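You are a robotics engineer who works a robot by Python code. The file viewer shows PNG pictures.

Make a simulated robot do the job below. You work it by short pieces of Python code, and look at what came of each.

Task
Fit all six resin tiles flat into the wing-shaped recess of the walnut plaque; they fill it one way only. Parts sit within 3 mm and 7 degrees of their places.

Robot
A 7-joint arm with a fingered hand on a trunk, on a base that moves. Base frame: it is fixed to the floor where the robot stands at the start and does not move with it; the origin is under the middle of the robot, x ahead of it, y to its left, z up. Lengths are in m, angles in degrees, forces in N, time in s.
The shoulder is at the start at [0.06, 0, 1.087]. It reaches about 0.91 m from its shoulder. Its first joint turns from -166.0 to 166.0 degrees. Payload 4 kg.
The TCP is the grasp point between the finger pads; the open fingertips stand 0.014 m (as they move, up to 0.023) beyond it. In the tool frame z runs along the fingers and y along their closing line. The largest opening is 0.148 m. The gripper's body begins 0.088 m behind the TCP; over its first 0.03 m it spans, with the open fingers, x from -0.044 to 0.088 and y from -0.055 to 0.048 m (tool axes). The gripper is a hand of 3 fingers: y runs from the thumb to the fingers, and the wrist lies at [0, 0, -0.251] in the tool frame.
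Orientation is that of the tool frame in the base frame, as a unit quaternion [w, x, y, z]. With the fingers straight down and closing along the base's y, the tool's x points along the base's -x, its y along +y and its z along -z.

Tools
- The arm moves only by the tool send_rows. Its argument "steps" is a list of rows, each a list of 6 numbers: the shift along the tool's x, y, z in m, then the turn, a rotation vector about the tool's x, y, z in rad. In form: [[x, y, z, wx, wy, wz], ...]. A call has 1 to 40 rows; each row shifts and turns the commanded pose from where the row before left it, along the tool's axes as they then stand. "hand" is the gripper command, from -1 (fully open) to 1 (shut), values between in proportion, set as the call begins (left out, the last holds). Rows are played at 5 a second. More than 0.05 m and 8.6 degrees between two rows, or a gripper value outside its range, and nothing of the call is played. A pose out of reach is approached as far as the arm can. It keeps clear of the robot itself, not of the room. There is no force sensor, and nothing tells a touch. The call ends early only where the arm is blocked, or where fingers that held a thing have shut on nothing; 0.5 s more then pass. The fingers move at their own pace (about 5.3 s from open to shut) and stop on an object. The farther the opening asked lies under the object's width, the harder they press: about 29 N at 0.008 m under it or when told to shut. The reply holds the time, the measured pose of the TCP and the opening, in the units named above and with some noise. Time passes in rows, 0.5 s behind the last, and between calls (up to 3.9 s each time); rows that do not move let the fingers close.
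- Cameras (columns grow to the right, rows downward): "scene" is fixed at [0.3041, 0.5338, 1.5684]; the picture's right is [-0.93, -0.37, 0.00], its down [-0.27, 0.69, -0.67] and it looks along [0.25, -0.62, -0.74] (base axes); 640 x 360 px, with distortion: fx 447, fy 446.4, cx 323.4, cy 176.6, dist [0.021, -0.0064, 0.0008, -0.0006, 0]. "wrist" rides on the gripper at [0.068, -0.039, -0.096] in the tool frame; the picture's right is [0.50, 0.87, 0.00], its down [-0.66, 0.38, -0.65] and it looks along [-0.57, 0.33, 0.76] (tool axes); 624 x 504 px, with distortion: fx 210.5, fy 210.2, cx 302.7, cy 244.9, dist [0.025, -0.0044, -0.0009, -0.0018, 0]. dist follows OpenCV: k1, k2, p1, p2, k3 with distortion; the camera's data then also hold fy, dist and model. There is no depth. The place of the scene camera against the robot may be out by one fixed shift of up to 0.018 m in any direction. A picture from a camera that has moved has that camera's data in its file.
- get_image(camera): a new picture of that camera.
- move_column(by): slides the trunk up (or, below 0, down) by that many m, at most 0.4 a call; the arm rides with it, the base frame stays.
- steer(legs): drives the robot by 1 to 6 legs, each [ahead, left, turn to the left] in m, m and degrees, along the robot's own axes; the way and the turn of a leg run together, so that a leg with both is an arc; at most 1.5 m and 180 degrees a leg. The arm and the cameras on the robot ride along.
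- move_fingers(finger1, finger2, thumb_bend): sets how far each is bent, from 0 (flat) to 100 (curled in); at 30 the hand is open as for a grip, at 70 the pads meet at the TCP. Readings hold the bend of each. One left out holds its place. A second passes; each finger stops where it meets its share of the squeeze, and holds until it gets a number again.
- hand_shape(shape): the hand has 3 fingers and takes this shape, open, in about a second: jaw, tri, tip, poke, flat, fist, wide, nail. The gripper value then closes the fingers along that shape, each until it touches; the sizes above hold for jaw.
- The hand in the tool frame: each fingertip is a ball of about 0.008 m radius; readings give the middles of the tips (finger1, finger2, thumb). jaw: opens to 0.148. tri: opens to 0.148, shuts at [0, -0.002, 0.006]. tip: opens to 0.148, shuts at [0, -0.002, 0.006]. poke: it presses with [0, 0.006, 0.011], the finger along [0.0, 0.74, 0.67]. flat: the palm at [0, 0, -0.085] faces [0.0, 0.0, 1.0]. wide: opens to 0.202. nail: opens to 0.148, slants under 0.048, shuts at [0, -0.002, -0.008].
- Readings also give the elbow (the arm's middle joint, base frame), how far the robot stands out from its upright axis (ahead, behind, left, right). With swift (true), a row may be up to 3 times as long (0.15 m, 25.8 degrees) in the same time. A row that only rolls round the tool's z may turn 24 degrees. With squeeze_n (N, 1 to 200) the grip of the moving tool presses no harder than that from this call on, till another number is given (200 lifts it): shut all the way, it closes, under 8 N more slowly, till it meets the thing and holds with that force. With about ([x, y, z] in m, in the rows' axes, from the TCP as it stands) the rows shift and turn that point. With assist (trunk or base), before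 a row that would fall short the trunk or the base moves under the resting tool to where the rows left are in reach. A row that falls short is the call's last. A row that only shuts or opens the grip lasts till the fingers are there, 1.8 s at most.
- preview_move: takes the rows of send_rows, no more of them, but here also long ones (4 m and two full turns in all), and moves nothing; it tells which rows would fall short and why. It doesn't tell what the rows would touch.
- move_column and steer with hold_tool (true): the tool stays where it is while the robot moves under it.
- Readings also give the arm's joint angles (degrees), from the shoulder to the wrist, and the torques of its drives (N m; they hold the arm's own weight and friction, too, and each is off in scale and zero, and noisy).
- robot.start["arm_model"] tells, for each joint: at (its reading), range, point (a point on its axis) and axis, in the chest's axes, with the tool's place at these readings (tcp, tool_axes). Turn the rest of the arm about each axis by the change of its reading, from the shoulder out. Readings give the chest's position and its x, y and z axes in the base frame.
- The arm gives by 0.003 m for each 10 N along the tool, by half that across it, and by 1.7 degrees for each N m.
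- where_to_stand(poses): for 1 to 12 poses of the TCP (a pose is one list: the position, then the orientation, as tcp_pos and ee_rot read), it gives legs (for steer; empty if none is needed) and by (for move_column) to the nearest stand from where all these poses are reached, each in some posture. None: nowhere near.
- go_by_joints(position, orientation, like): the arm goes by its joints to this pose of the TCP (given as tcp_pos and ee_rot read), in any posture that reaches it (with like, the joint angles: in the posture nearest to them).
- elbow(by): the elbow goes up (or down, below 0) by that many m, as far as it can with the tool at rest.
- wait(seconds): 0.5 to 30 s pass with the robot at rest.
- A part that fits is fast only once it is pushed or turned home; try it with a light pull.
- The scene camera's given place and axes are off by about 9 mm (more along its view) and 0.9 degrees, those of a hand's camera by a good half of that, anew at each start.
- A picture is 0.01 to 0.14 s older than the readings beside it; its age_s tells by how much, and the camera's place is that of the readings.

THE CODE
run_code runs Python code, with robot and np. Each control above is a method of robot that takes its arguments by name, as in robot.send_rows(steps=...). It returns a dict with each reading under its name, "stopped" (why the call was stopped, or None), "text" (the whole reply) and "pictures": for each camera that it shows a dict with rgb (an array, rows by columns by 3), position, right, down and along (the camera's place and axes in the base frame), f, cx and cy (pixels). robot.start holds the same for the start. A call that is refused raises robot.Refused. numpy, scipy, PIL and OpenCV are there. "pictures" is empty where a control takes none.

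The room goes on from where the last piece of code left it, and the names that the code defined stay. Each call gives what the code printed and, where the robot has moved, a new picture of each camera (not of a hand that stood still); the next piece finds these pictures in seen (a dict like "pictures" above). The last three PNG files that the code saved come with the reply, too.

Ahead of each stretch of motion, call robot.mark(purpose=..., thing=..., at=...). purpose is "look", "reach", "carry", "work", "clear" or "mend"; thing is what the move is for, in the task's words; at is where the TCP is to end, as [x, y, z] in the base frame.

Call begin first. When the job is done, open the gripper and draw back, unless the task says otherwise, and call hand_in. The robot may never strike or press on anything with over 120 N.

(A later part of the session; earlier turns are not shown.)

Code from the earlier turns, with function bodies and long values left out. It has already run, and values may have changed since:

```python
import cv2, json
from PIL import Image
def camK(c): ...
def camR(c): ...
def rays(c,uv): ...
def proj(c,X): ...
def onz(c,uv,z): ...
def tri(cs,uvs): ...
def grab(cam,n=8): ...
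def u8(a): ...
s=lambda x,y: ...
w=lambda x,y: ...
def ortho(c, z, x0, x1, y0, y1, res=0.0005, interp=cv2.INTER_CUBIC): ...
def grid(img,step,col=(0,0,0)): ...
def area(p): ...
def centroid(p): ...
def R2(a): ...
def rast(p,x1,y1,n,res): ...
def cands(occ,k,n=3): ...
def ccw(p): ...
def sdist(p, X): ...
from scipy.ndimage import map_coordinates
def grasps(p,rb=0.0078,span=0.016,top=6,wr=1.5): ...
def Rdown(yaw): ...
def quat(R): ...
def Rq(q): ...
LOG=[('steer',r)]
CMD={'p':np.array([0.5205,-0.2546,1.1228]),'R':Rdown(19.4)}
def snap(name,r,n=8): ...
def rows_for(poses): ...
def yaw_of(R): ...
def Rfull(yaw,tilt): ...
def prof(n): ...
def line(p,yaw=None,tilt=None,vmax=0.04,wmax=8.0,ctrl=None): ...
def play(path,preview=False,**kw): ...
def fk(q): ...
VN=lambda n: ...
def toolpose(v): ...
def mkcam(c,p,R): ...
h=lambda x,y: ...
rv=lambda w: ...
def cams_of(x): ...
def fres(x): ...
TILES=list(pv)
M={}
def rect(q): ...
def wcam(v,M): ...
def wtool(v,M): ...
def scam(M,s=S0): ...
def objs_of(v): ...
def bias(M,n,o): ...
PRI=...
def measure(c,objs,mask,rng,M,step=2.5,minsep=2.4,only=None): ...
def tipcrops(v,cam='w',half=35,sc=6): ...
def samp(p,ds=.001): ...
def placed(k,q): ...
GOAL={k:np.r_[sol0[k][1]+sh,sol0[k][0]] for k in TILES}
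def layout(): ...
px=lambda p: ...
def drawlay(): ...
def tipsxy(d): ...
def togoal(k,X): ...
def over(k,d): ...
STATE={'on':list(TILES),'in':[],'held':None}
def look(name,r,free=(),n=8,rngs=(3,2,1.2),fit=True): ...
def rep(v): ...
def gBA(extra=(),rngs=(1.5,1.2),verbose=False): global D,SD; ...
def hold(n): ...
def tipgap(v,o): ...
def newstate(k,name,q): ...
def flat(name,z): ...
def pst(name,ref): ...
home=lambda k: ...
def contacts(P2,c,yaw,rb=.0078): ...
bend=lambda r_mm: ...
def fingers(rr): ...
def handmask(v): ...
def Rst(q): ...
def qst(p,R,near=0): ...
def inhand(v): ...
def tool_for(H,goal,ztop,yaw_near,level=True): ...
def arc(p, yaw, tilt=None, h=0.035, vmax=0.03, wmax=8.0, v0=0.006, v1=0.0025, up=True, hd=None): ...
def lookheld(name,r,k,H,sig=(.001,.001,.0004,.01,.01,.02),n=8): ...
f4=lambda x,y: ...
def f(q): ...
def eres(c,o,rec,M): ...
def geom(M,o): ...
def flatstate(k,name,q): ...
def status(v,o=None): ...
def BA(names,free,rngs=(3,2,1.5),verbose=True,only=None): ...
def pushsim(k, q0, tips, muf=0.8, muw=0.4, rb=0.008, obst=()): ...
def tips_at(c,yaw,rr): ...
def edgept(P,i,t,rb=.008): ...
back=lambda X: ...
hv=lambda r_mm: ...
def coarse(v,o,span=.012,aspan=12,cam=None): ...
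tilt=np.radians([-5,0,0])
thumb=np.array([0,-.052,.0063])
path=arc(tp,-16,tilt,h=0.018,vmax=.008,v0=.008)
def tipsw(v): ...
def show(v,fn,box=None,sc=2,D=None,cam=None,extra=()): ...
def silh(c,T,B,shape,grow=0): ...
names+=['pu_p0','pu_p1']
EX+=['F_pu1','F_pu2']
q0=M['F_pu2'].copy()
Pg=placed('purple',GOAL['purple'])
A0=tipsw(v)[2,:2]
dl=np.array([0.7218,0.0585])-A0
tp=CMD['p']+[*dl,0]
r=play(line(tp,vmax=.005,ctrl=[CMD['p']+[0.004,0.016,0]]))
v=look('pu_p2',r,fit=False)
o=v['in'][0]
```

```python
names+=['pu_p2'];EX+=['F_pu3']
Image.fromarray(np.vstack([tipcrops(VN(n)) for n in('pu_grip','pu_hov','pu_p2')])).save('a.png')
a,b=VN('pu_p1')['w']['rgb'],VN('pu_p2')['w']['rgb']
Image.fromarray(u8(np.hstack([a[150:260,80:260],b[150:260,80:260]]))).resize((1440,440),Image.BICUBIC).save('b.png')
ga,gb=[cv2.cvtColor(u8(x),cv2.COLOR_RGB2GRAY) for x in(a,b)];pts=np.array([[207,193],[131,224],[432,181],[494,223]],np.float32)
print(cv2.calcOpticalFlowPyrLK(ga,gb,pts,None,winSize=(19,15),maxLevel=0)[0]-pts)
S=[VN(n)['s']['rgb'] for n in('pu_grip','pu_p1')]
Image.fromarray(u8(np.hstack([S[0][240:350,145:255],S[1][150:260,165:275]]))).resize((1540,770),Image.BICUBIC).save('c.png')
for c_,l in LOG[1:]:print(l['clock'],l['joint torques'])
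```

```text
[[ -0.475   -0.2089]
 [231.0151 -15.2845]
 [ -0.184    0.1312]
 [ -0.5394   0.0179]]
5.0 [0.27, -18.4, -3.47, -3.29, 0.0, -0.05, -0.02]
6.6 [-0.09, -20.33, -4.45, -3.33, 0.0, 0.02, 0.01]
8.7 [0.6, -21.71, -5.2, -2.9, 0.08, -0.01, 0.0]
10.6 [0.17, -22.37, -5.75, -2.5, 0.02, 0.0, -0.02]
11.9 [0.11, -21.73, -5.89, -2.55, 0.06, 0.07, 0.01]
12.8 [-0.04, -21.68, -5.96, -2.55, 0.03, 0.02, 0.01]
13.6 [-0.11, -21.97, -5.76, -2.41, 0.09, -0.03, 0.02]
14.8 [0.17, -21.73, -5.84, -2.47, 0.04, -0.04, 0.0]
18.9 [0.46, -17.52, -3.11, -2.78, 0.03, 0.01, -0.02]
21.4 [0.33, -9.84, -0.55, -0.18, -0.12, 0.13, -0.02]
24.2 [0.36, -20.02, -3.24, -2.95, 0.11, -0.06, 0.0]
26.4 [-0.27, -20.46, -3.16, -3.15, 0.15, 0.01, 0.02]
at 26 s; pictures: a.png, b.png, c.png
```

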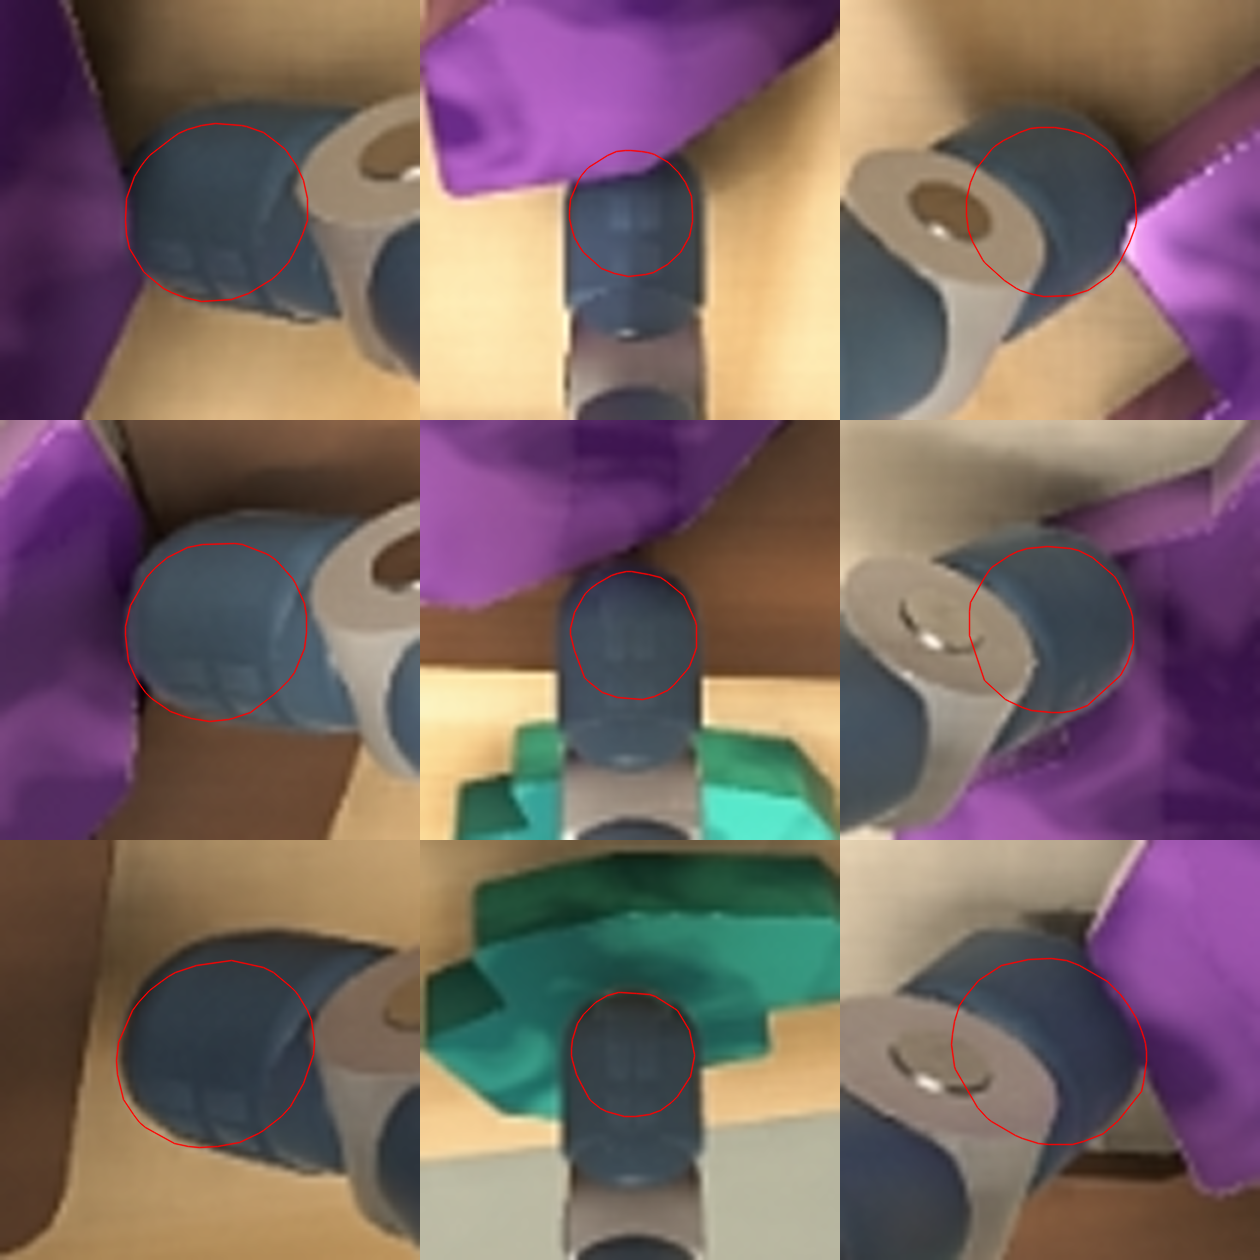

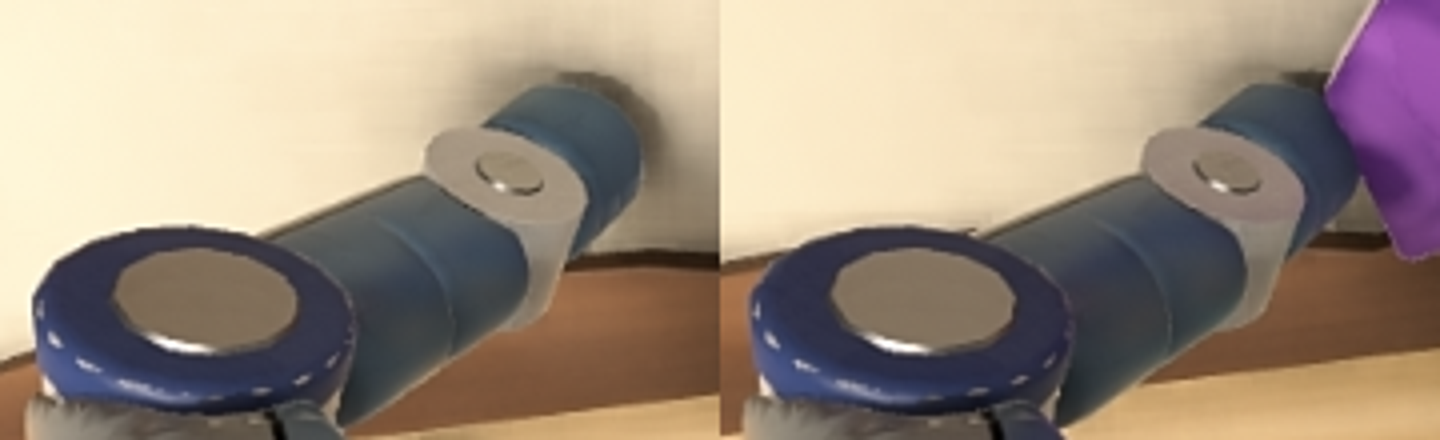

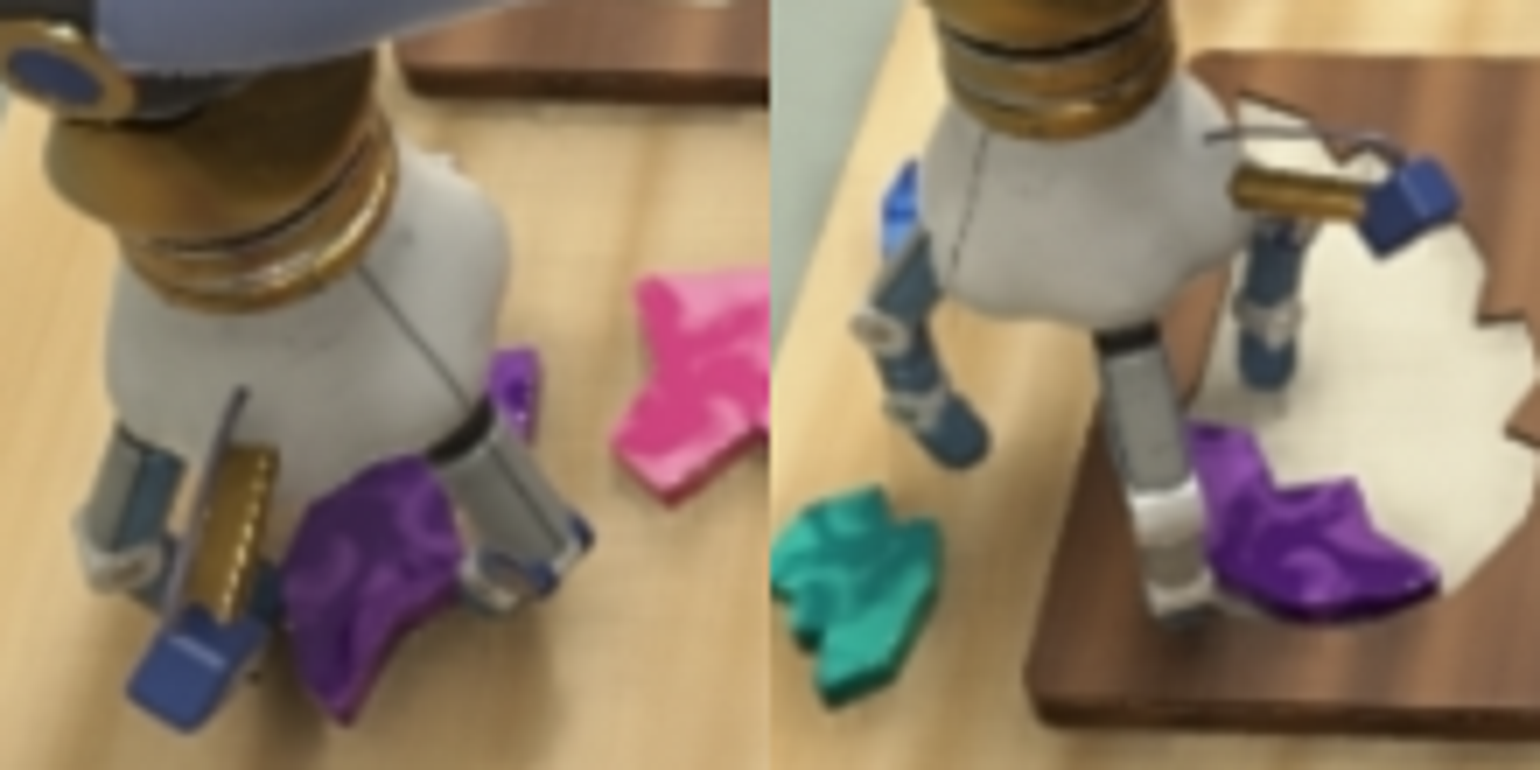

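```python
import heapq
from scipy.ndimage import minimum_filter
def cages(p,rb=.008,span=.03):
    c0=centroid(p);g=np.arange(-.12,.1201,.0005);GX,GY=np.meshgrid(g,g,indexing='ij')
    Dd=sdist(p-c0,np.c_[GX.ravel(),GY.ravel()])[0].reshape(GX.shape)
    f=lambda X:map_coordinates(Dd,[(X[...,0]+.12)/.0005,(X[...,1]+.12)/.0005],order=1,mode='nearest')
    offs=np.arange(-.045,.0451,.00025);rr=np.arange(.085,-.04,-.0005);cs=np.arange(-span,span+1e-6,.0005);C=np.stack(np.meshgrid(cs,cs,indexing='ij'),-1);RR=[]
    for a in range(0,360,2):
        u=np.array([np.cos(np.radians(a)),np.sin(np.radians(a))]);w=np.array([-u[1],u[0]])
        F=f(offs[:,None,None]*w+rr[None,:,None]*u);hit=F<rb;j=hit.argmax(1);I=np.arange(len(j));R=rr[j]+.0005*(rb-F[I,j])/(F[I,j-1]-F[I,j]+1e-12);R[~hit.any(1)]=-.1
        RR.append(np.interp(C@w,offs,R)-C@u)
    RR=np.array(RR).reshape(3,60,len(cs),len(cs));Rm=RR.max(0);mn=(Rm==minimum_filter(Rm,(7,9,9),mode=['wrap','nearest','nearest']))&(np.ptp(RR,axis=0)<.004);out=[]
    for ix in map(tuple,np.argwhere(mn)):
        hp=[(Rm[ix],ix)];sn={ix};top=0
        while True:
            val,(a,i,j)=heapq.heappop(hp);top=max(top,val)
            if abs(a-ix[0])>11 or np.hypot(i-ix[1],j-ix[2])>24 or min(i,j)==0 or max(i,j)==len(cs)-1:break
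            for da in(-1,0,1):
                for di in(-1,0,1):
                    for dj in(-1,0,1):
                        n=(a+da,i+di,j+dj)
                        if n not in sn:sn.add(n);heapq.heappush(hp,(Rm[n[0]%60,n[1],n[2]],n))
        d=dict(a=int(2*ix[0]),c=C[ix[1],ix[2]]+c0,r=RR[(slice(None),)+ix],depth=top-Rm[ix]);X=tipsxy(d);q=sdist(p,X)[1]
        d['dev']=np.array([b for a,b in contacts(p,d['c'],d['a']-30,rb)])[[1,0,2]];d['w']=np.linalg.solve(np.r_[q.T,np.ones((1,3))],np.r_[c0,1]);out.append(d)
    return sorted(out,key=lambda d:-d['depth'])
def drawgr(G,fn):
    T=[]
    for k in G:
        img=drawlay();print(k)
        for n,d in enumerate(G[k][:5]):
            print('  ',n,'depth',round(d.get('depth',0)*1e3,2),d['a'],d['c'],(d['r']*1e3).round(1),d['dev'].round(),d['w'].round(2),over(k,d),d.get('info',''))
            cc=[(255,0,0),(0,130,0),(0,0,255),(0,0,0),(160,100,0)][n];c0=px(togoal(k,d['c'][None]))[0]
            for q in px(togoal(k,tipsxy(d))):
                q=tuple(int(a) for a in q);cv2.circle(img,q,40,cc,3,cv2.LINE_AA);cv2.line(img,q,tuple(int(a) for a in c0),cc,2,cv2.LINE_AA);cv2.putText(img,str(n),q,0,1.2,cc,3)
        cv2.circle(img,tuple(int(a) for a in px(togoal(k,centroid(M[k])[None]))[0]),10,(255,255,255),-1)
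        c0=px(GOAL[k][None,:2])[0];T.append(cv2.resize(cv2.getRectSubPix(img,(700,700),(float(c0[0]),float(c0[1]))),(500,500),interpolation=cv2.INTER_AREA))
    while len(T)%3:T.append(T[0]*0)
    Image.fromarray(np.vstack([np.hstack(T[i:i+3]) for i in range(0,len(T),3)])).save(fn)
G2={k:cages(M[k]) for k in TILES[1:]};drawgr(G2,'a.png')
```

```text
pink
   0 depth 1.74 32 [0.5939 0.1866] [37.8 38.1 37.7] [-37   5  34] [0.42 0.26 0.32] [[('purple', -7)], [('teal', -7)], []] 
   1 depth 0.55 96 [0.6009 0.1951] [45.1 44.8 45.2] [ 12 -61 -20] [0.29 0.46 0.25] [[('purple', 4), ('blue', -3)], [('orange', -7)], [('purple', 9)]] 
teal
   0 depth 3.83 40 [0.7975 0.1277] [31.1 28.4 31. ] [ 43  28 -60] [0.39 0.33 0.28] [[('green', 2)], [('pink', -7)], [('blue', -7)]] 
   1 depth 2.46 62 [0.8055 0.1202] [32.1 32.  32.1] [-34   8  12] [0.49 0.33 0.18] [[('green', 1)], [('pink', -2), ('blue', 3)], [('blue', 4)]] 
   2 depth 0.35 96 [0.808  0.1247] [34.3 33.7 34.3] [19 -8 10] [0.45 0.4  0.15] [[('green', -7)], [('blue', -7)], []] 
blue
   0 depth 1.85 32 [ 0.8573 -0.0074] [31.7 31.7 31.9] [  3  33 -11] [0.15 0.45 0.39] [[], [('teal', -7)], [('purple', -7)]] 
   1 depth 0.46 6 [ 0.8568 -0.0064] [33.2 33.1 33.3] [  1 -21  15] [0.26 0.35 0.39] [[], [('teal', -7)], [('purple', -6), ('pink', 7)]] 
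   2 depth 0.28 86 [ 0.8493 -0.0114] [35.6 34.7 35.7] [ 19  38 -30] [0.37 0.28 0.35] [[('teal', 2)], [('pink', -7)], [('purple', -6)]] 
orange
   0 depth 2.79 34 [ 0.852  -0.1665] [28.7 29.  28.6] [15 13 41] [-0.09  0.5   0.59] [[('pink', -6)], [('green', -6)], []] 
   1 depth 1.6 62 [ 0.856  -0.1525] [30. 30. 30.] [ -1 -15   7] [-0.46  0.85  0.61] [[('pink', -7)], [('green', -6)], []] 
   2 depth 0.32 14 [ 0.8465 -0.1815] [31.4 31.8 31.8] [-65   3  68] [0.2  0.55 0.25] [[], [('green', -7)], []] 
   3 depth 0.32 16 [ 0.8395 -0.189 ] [30.3 31.8 31.7] [-67   1  66] [0.4  0.55 0.05] [[], [('green', -7)], []] 
   4 depth 0.32 18 [ 0.836  -0.1925] [31.8 31.6 30.8] [-63  -1  64] [ 0.49  0.54 -0.03] [[], [('green', -7)], []] 
green
   0 depth 3.32 94 [ 0.7189 -0.2033] [25.4 25.8 25.7] [26  5 18] [ 0.76  0.56 -0.32] [[], [('teal', -1), ('orange', 2)], []] 
   1 depth 0.95 22 [ 0.6944 -0.1858] [23.6 23.5 23.4] [ -9  42 -46] [ 0.71 -0.15  0.44] [[], [('orange', -7)], [('teal', 8), ('orange', -6)]] 
   2 depth 0.71 18 [ 0.6929 -0.1813] [23.8 23.5 23.8] [ -5  46 -42] [ 0.75 -0.27  0.52] [[], [('orange', -7)], [('orange', -6)]] 
   3 depth 0.28 100 [ 0.7109 -0.1843] [30.2 30.5 30.6] [-58  -4  49] [0.2  0.49 0.32] [[], [('orange', -6)], []] 
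   4 depth 0.26 102 [ 0.7069 -0.1788] [30.5 30.6 30.7] [-60  -6  47] [0.06 0.51 0.43] [[], [('orange', -6)], []]
at 26 s; pictures: a.png
```

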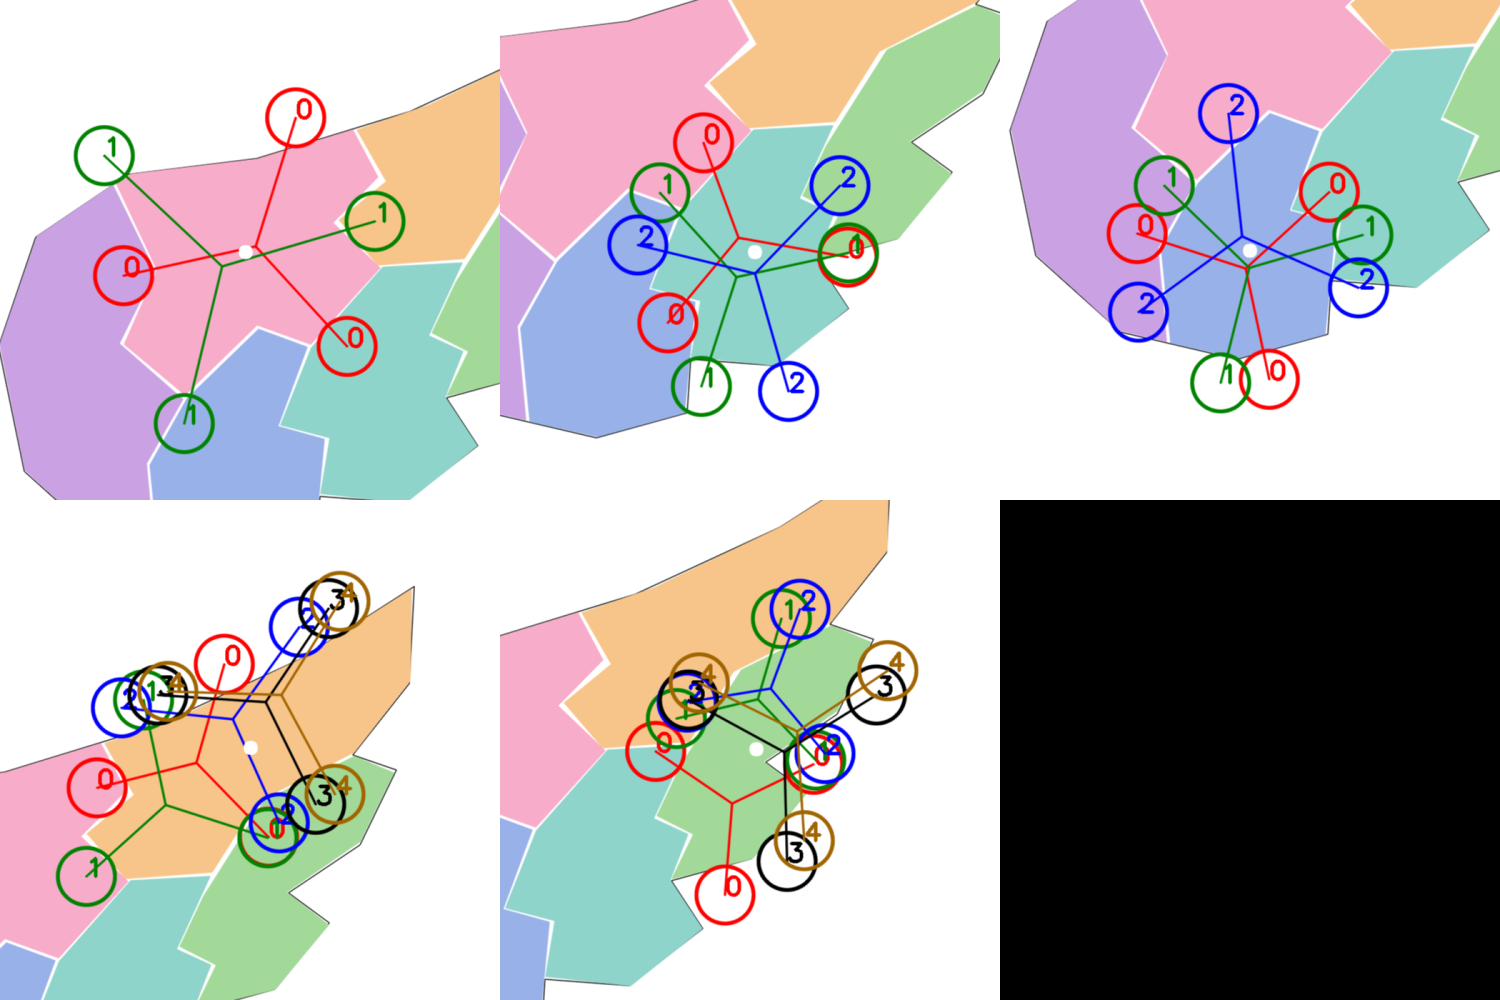

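```python
def chain(*fs):
    save=dict(CMD);P=[]
    for f in fs:
        P+=f();CMD.update(p=P[-1][0],yaw=P[-1][1],tilt=P[-1][2])
    CMD.update(save);return P
d=G2['orange'][0];gp=np.r_[d['c'],0.8072];gy=d['a']-150
path=chain(lambda:[(CMD['p']+[0,-.003,.002],CMD['yaw'],CMD['tilt'])],lambda:arc(gp,gy,np.zeros(3),h=0.03,vmax=.035,v0=.008,v1=.002))
print(np.array([np.r_[p,y] for p,y,t in path]));print(play(path,preview=True))
robot.mark(purpose='reach',thing='orange resin tile',at=[float(a) for a in gp])
r=play(path,hand=hv(39))
v=look('or_down',r);names.append('or_down');gBA(EX);rep(v);tipgap(v,('orange','on'));status(v,v['in'][0])
p,R=wtool(v,M);print(contacts(M['orange'],p[:2],yaw_of(R),.008))
show(v,'a.png',None,2)
```

```text
[[   0.7359    0.1051    0.828   -16.    ]
 [   0.7359    0.1051    0.8379  -16.    ]
 [   0.7367    0.1033    0.8518  -16.6499]
 [   0.7437    0.0867    0.8573  -22.763 ]
 [   0.7526    0.0661    0.858   -30.3529]
 [   0.7614    0.0455    0.858   -37.9414]
 [   0.7702    0.0248    0.858   -45.5675]
 [   0.7791    0.0039    0.858   -53.2548]
 [   0.7879   -0.0167    0.858   -60.8393]
 [   0.7969   -0.0376    0.858   -68.5328]
 [   0.8057   -0.0583    0.858   -76.1729]
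 [   0.8146   -0.079     0.8573  -83.7881]
 [   0.8235   -0.0998    0.8555  -91.4445]
 [   0.832    -0.1199    0.8525  -98.8278]
 [   0.8396   -0.1375    0.8483 -105.3392]
 [   0.8459   -0.1522    0.8429 -110.7272]
 [   0.8505   -0.1632    0.8354 -114.7676]
 [   0.852    -0.1665    0.8251 -116.    ]
 [   0.852    -0.1665    0.8164 -116.    ]
 [   0.852    -0.1665    0.8104 -116.    ]
 [   0.852    -0.1665    0.8072 -116.    ]]
every row is in reach
fingertips at the last pose, as now bent (base frame): [[0.895, -0.137, 0.801], [0.856, -0.218, 0.801], [0.805, -0.143, 0.801]]
21 rows; stopped None | cmd [ 0.852  -0.1665  0.8072] -116.0 | err mm [-1.2  0.6 -2. ] deg [-0.02  0.26 -0.15]
   width 0.0613
   bend [53.0, 53.0, 54.0]
   fingertips [[0.0343, 0.0187, 0.0063], [-0.0344, 0.0197, 0.0063], [0.0, -0.0386, 0.0056]]
   joint angles [-2.4, 70.3, -52.3, 71.3, 55.7, 64.1, -8.4]
   joint torques [-0.15, -24.24, -5.84, -2.45, 0.06, -0.02, -0.01]
   chest position [0.2179, -0.133, 1.0875]
or_down {'wing': (31, 0.28), 'plq': (14, 1.37), 'orange': (148, 0.31), 'green': (102, 0.26)} [ 0.4  0.1 -0.5  0.8  1.2 -0.3]
tool [ 0.8514 -0.166   0.8049] yaw -116.16 | minus cmd mm [-0.59  0.49 -2.28] deg [-0.06  0.25 -0.16]
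z [788.23 801.14 807.82 802.97] [1.35 1.35 1.35 1.35]
he [-1.55 -1.07 -0.36  2.31  2.11  5.26] [0.25 0.26 1.36 0.47 0.44 0.88]
plq [700.34   1.77 343.32  79.6  129.58] [0.2  0.2  0.86 0.09 0.12]
tool [ 0.8511 -0.1659  0.805 ] yaw -116.15 | minus cmd mm [-0.83  0.59 -2.15] deg [-0.04  0.2  -0.15]
tip radii [39.1 39.6 38.6] tip centre to edge mm [11.3 15.2 18.3] above top [-2.5 -2.4 -1.6]
purple vs goal: xy mm [0.04 0.48] yaw 0.09 tilt [] bottom over floor mm 0.0 0.0 | clear: wall -0.13 {}
[(31.3, -58), (29.9, 41), (28.0, 13)]
at 31 s; pictures: scene, wrist, a.png
```

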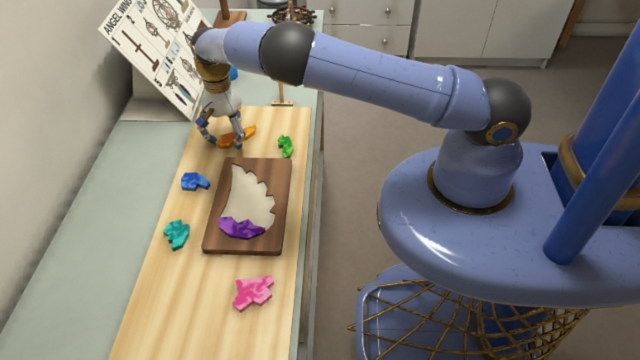

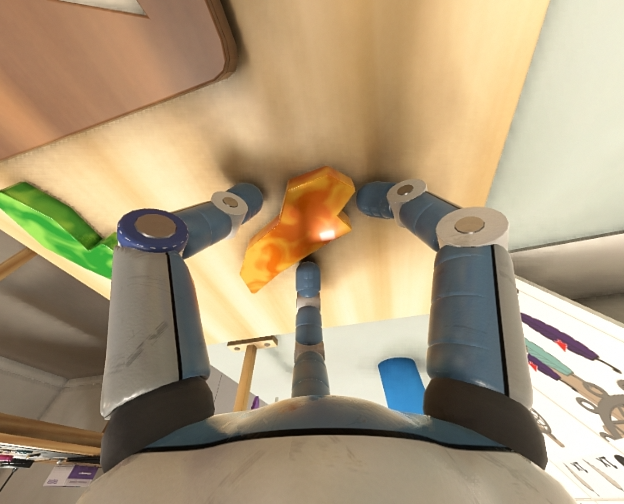

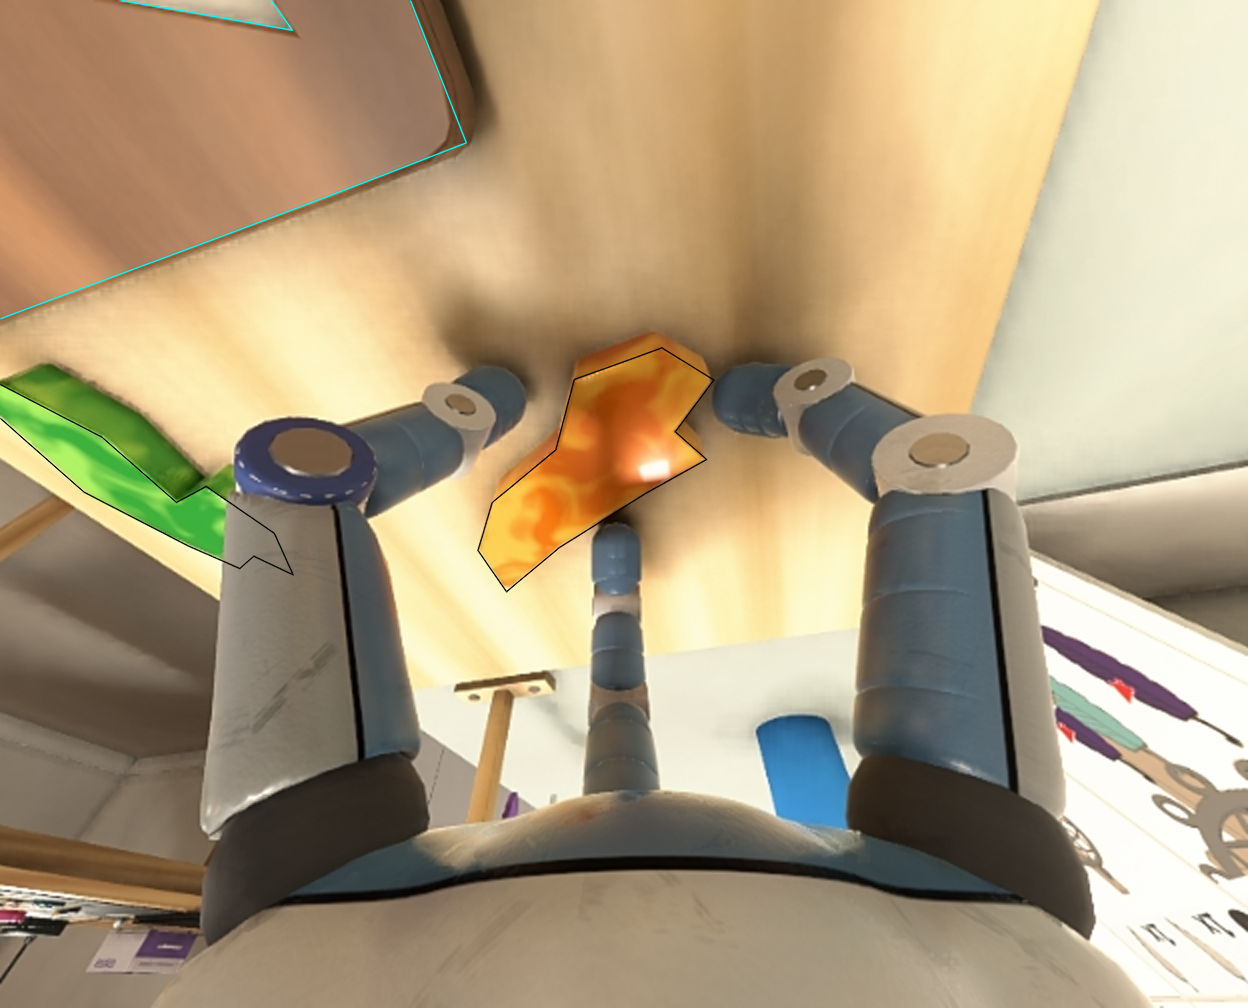

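```python
d=cages(M['orange'])[0];print(d)
def grip(name,k,c,yaw,z,v,nh=5,**kw):
    p,R=wtool(v,M);dl=np.r_[c,z]-p;dy=(yaw-yaw_of(R)+180)%360-180;print('shift',dl*1e3,dy)
    path=chain(lambda:line(CMD['p']+dl,CMD['yaw']+dy,vmax=.0015,wmax=2),lambda:hold(nh))
    r=play(path,hand=1,**kw)
    return aftergrip(name,k,r)
def aftergrip(name,k,r):
    if k in STATE['on']:STATE['on'].remove(k)
    o=STATE['held']=newstate(k,name+'_h',home(k));PRI[o[1]][1][2:5]=[.0003,.006,.006]
    v=look(name,r,fit=False);BA([name],['v'+name],only=[x for x in objs_of(v) if x!=o],verbose=False);coarse(v,o,.006,9);v['D'],_=BA([name],['v'+name,o[1]]);rep(v);pst(o[1],home(k));tipgap(v,o)
    show(v,'a.png',(190,120,430,320),5);return v
v=grip('or_grip','orange',d['c'],d['a']-150,0.8060,v,squeeze_n=8)
```

```text
{'a': 32, 'c': array([ 0.8519, -0.1668]), 'r': array([0.0291, 0.0293, 0.0292]), 'depth': np.float64(0.0022572621112075357), 'dev': array([19, 15, 43]), 'w': array([-0.0735,  0.4905,  0.583 ])}
shift [ 0.7758 -0.9233  0.9505] -1.8495322385562076
7 rows; stopped None | cmd [ 0.8527 -0.1674  0.8082] -117.85 | err mm [ 0.2  0.9 -1.2] deg [-0.02  0.26 -0.14]
   width 0.0396
   bend [60.0, 61.0, 60.0]
   fingertips [[0.0225, 0.0138, 0.0053], [-0.0211, 0.0141, 0.0046], [0.0009, -0.026, 0.0042]]
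   joint angles [-2.2, 70.5, -52.5, 70.7, 55.8, 64.6, -6.4]
   joint torques [-0.04, -23.89, -5.99, -2.75, 0.0, 0.07, 0.01]
   chest position [0.218, -0.133, 1.0875]
or_grip {'wing': (50, 0.11), 'plq': (29, 0.3), 'green': (126, 0.29), 'orange': (93, 0.2)} [ 0.2 -0.1 -0.3  1.1 -0.3  0.3]
tool [ 0.8529 -0.1667  0.8065] yaw -117.99 | minus cmd mm [ 0.13  0.75 -1.69] deg [ 0.02  0.22 -0.14]
or_grip_h mm [ 0.29 -0.36 -0.01] deg [ 0.05 -0.04 -3.22]
tip radii [26.4 25.4 26. ] tip centre to edge mm [6.1 6.4 5.1] above top [-0.1  0.7  1.2]
at 33 s; pictures: scene, wrist, a.png
```

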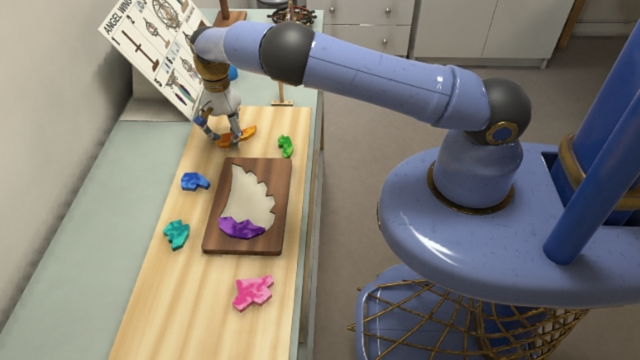

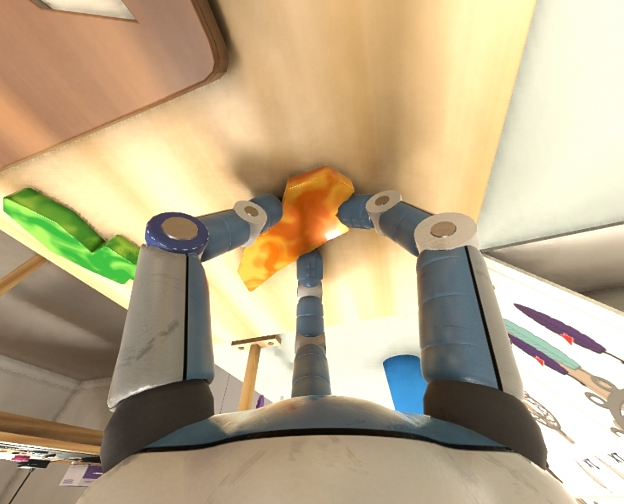

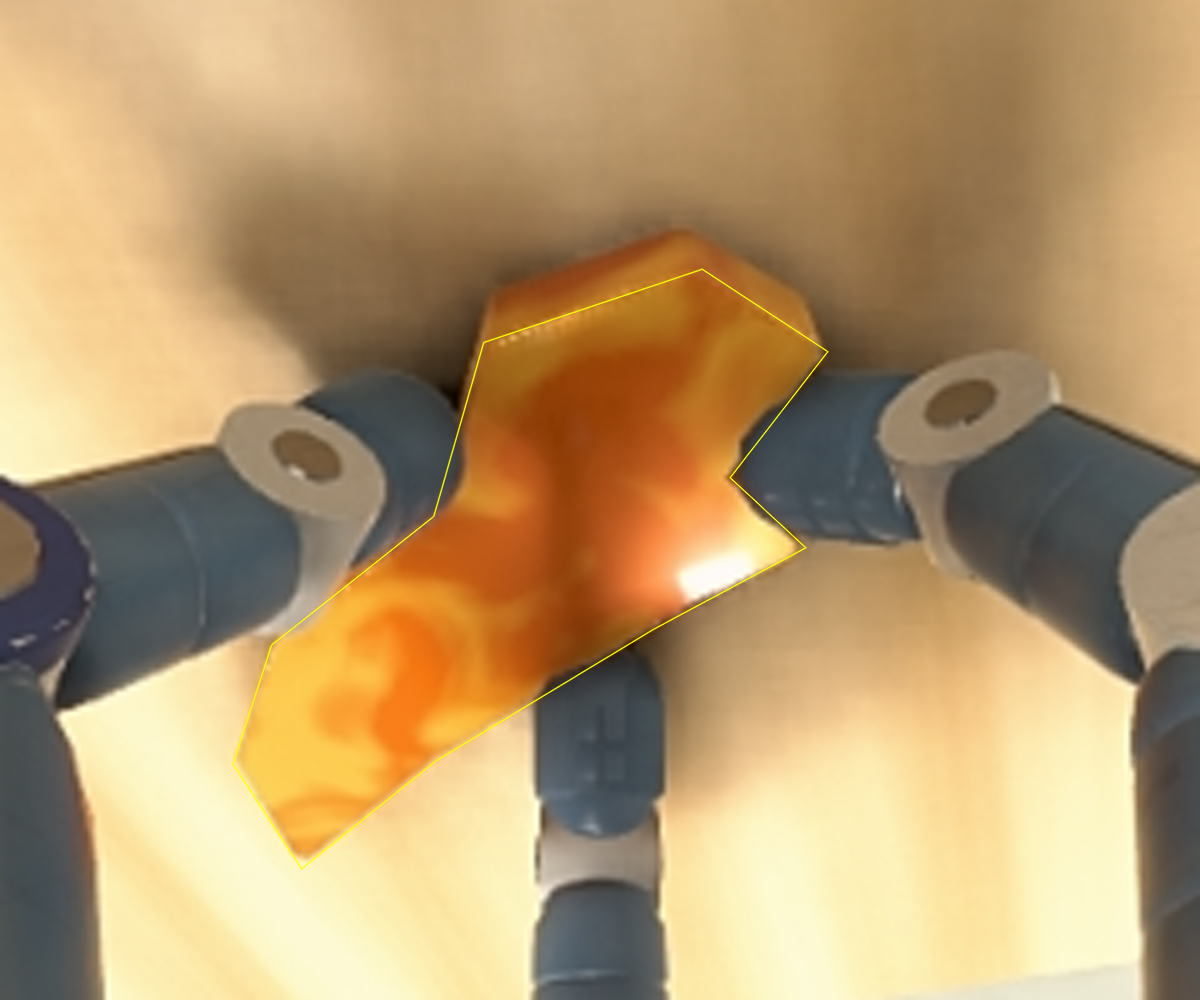

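```python
H0=inhand(v);TH=M['z'][1]-M['z'][0]
def lookheld(name,r,k,H,sig=(.0015,.0015,.0015,.03,.03,.03),n=8,ref=None):
    o=STATE['held']=(k,name+'_h');v=look(name,r,fit=False,n=n)
    def init():
        p,R=wtool(v,M);q=qst(p+R@H[0],R@H[1],GOAL[k][2]);M[o[1]]=q;PRI[o[1]]=(q.copy(),np.array(sig))
    init();st=[x for x in objs_of(v) if x!=o];D1,_=BA([name],['v'+name],only=st);rep(v)
    init();q0=M[o[1]].copy();coarse(v,o,.004,6);D2,sd=BA([name],[o[1]],(4,3,2,1.3),only=[o]);v['D']=D1+D2;print('slip:',end=' ');pst(o[1],q0);print('  sd',(sd[o[1]]*[1e3,1e3,1e3,57,57,57]).round(2));tipgap(v,o);status(v)
    show(v,'a.png',(190,120,430,320),5,v['D']);return v
tp,ty,tt=tool_for(H0,GOAL['orange'],M['z'][3]+TH+.002,-46)
robot.mark(purpose='carry',thing='orange resin tile',at=[float(a) for a in tp])
r=play([(CMD['p']+[0,0,z],CMD['yaw'],CMD['tilt']) for z in(.003,.008,.012)])
v=lookheld('or_up',r,'orange',H0)
```

```text
3 rows; stopped None | cmd [ 0.8527 -0.1674  0.8202] -117.85 | err mm [-1.9  0.5 -0.3] deg [-0.02  0.26 -0.14]
   width 0.0397
   bend [60.0, 61.0, 59.0]
   fingertips [[0.0225, 0.0138, 0.0053], [-0.0219, 0.0132, 0.0052], [0.0, -0.0272, 0.0058]]
   joint angles [-2.5, 69.1, -52.9, 71.0, 55.0, 65.5, -6.2]
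   joint torques [-0.29, -24.55, -6.08, -2.69, -0.05, 0.09, -0.03]
   chest position [0.218, -0.1331, 1.0875]
or_up {'wing': (56, 0.15), 'plq': (32, 0.25), 'green': (105, 0.31)} [ 1.  -0.4 -0.6  0.7 -0.4 -0. ]
tool [ 0.8528 -0.1667  0.8193] yaw -117.95 | minus cmd mm [ 0.01  0.73 -0.83] deg [ 0.05  0.15 -0.1 ]
or_up {'orange': (98, 0.21)} [ 1.  -0.4 -0.6  0.7 -0.4 -0. ]
slip: or_up_h mm [-0.24  0.18  0.15] deg [ 0.41 -0.2   0.57]
  sd [0.14 0.16 0.36 0.56 0.49 0.2 ]
tip radii [26.4 25.6 27.2] tip centre to edge mm [6.6 6.1 6. ] above top [-0.5  0.  -0.7]
orange vs goal: xy mm [  89.71 -138.74] yaw -72.78 tilt [ 0.49 -0.3 ] bottom over floor mm -2.4 -1.3 | clear: wall -148.93 {'purple': 236.39}
at 34 s; pictures: scene, wrist, a.png
```

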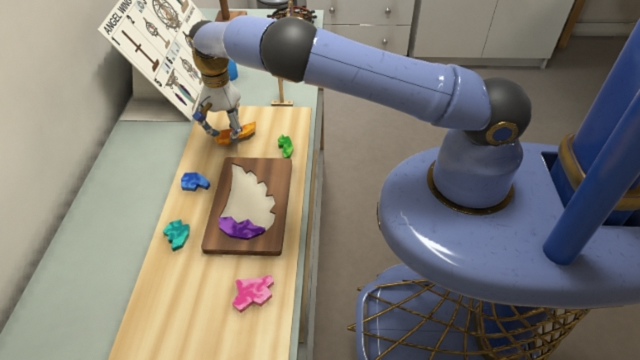

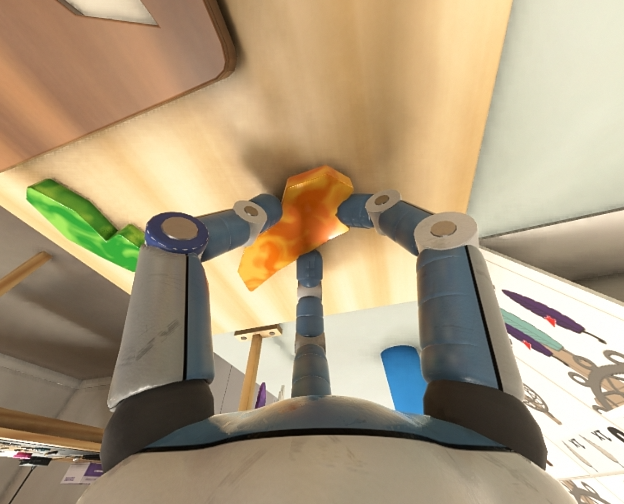

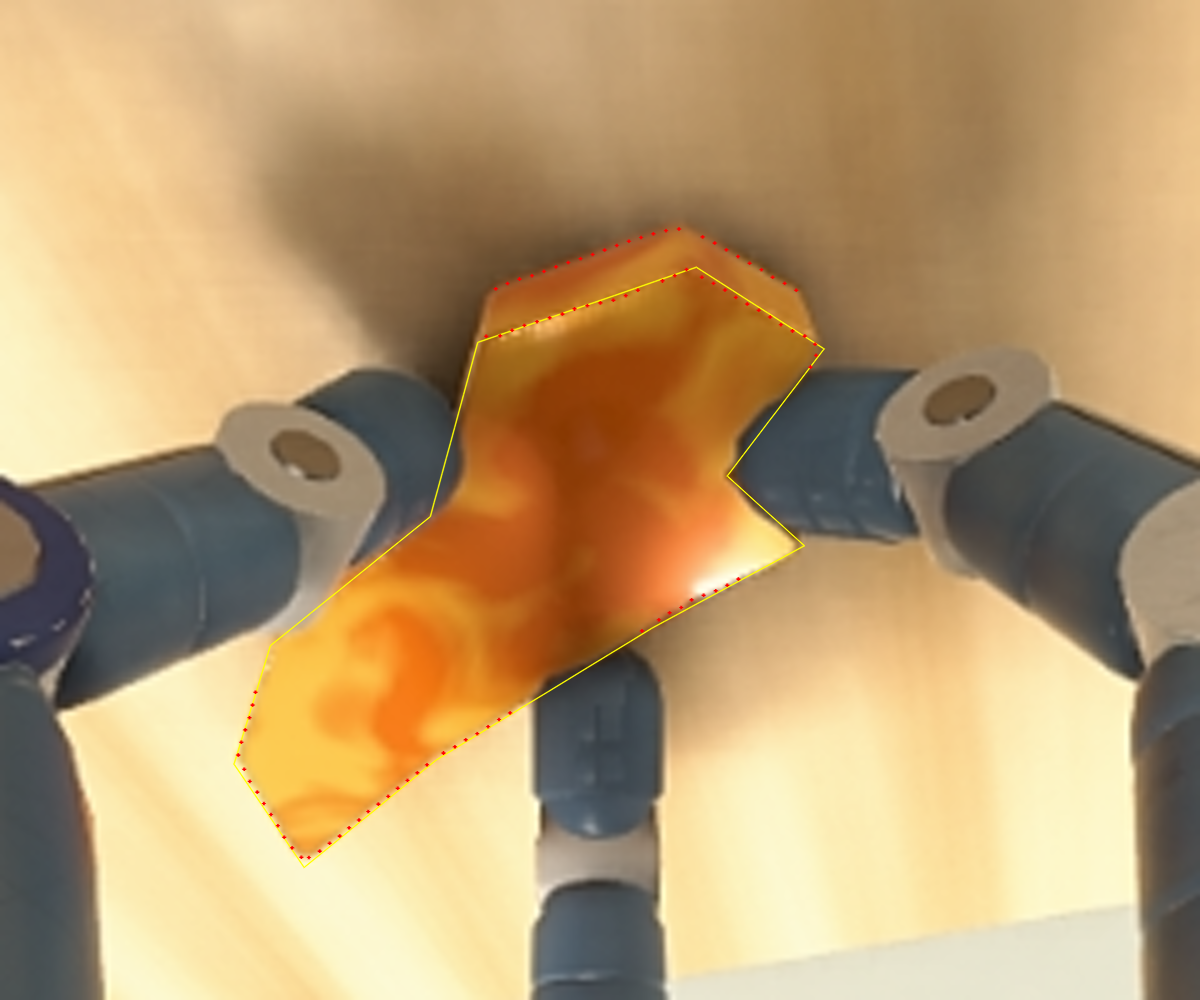

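```python
H=inhand(v)
g=GOAL['orange']+[-.0016,.0019,0]
tp,ty,tt=tool_for(H,g,M['z'][2]+TH+0.004,-46,level=False);print(tp,ty)
path=arc(tp,ty,h=0.016,v1=.0015,vmax=.025)
print(np.array([np.r_[p,y] for p,y,t in path]))
r=play(path)
v=lookheld('or_hov',r,'orange',H)
show(v,'b.png',None,2)
```

```text
[ 0.7436 -0.0189  0.83  ] -45.17419623016605
[[   0.8527   -0.1674    0.8283 -117.8495]
 [   0.852    -0.1664    0.8407 -117.3503]
 [   0.8424   -0.1534    0.8458 -110.9848]
 [   0.8308   -0.1376    0.846  -103.2522]
 [   0.8192   -0.1218    0.846   -95.5426]
 [   0.8077   -0.1062    0.846   -87.8905]
 [   0.7962   -0.0904    0.846   -80.1863]
 [   0.7846   -0.0747    0.8459  -72.4638]
 [   0.7732   -0.0592    0.8454  -64.9168]
 [   0.7634   -0.0458    0.8444  -58.347 ]
 [   0.7552   -0.0347    0.8429  -52.9219]
 [   0.7487   -0.0259    0.841   -48.593 ]
 [   0.7442   -0.0196    0.838   -45.5461]
 [   0.7436   -0.0189    0.8328  -45.1742]
 [   0.7436   -0.0189    0.83    -45.1742]]
15 rows; stopped None | cmd [ 0.7436 -0.0189  0.83  ] -45.17 | err mm [-0.3  0.5 -0.1] deg [-0.02  0.26 -0.  ]
   width 0.0391
   bend [60.0, 61.0, 59.0]
   fingertips [[0.0225, 0.0135, 0.0059], [-0.0219, 0.0132, 0.0052], [0.0, -0.0272, 0.0058]]
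   joint angles [-23.0, 50.6, -42.7, 100.8, 45.5, 47.5, -67.2]
   joint torques [0.12, -19.27, -4.48, -3.03, 0.02, 0.02, 0.04]
   chest position [0.2179, -0.133, 1.0879]
or_hov {'wing': (163, 0.14), 'plq': (60, 0.3), 'teal': (86, 0.21), 'blue': (56, 0.21), 'green': (107, 0.2), 'purple': (230, 0.25)} [-0.4 -0.1 -0.8 -0.8 -3.2 -0.1]
tool [ 0.7429 -0.0183  0.8287] yaw -45.25 | minus cmd mm [-0.71  0.55 -1.23] deg [ 0.02 -0.06 -0.07]
or_hov {'orange': (94, 0.29)} [-0.4 -0.1 -0.8 -0.8 -3.2 -0.1]
slip: or_hov_h mm [-0.49 -0.22  0.61] deg [-0.62  1.32 -0.03]
  sd [0.18 0.13 0.36 0.38 0.58 0.18]
tip radii [26.2 25.6 27.2] tip centre to edge mm [6.5 6.7 5.6] above top [-1.4 -0.1 -1.7]
orange vs goal: xy mm [-2.82  2.23] yaw -0.11 tilt [-0.04  1.54] bottom over floor mm 7.1 9.2 | clear: wall -0.31 {'purple': 52.06}
at 37 s; pictures: scene, wrist, a.png, b.png
```

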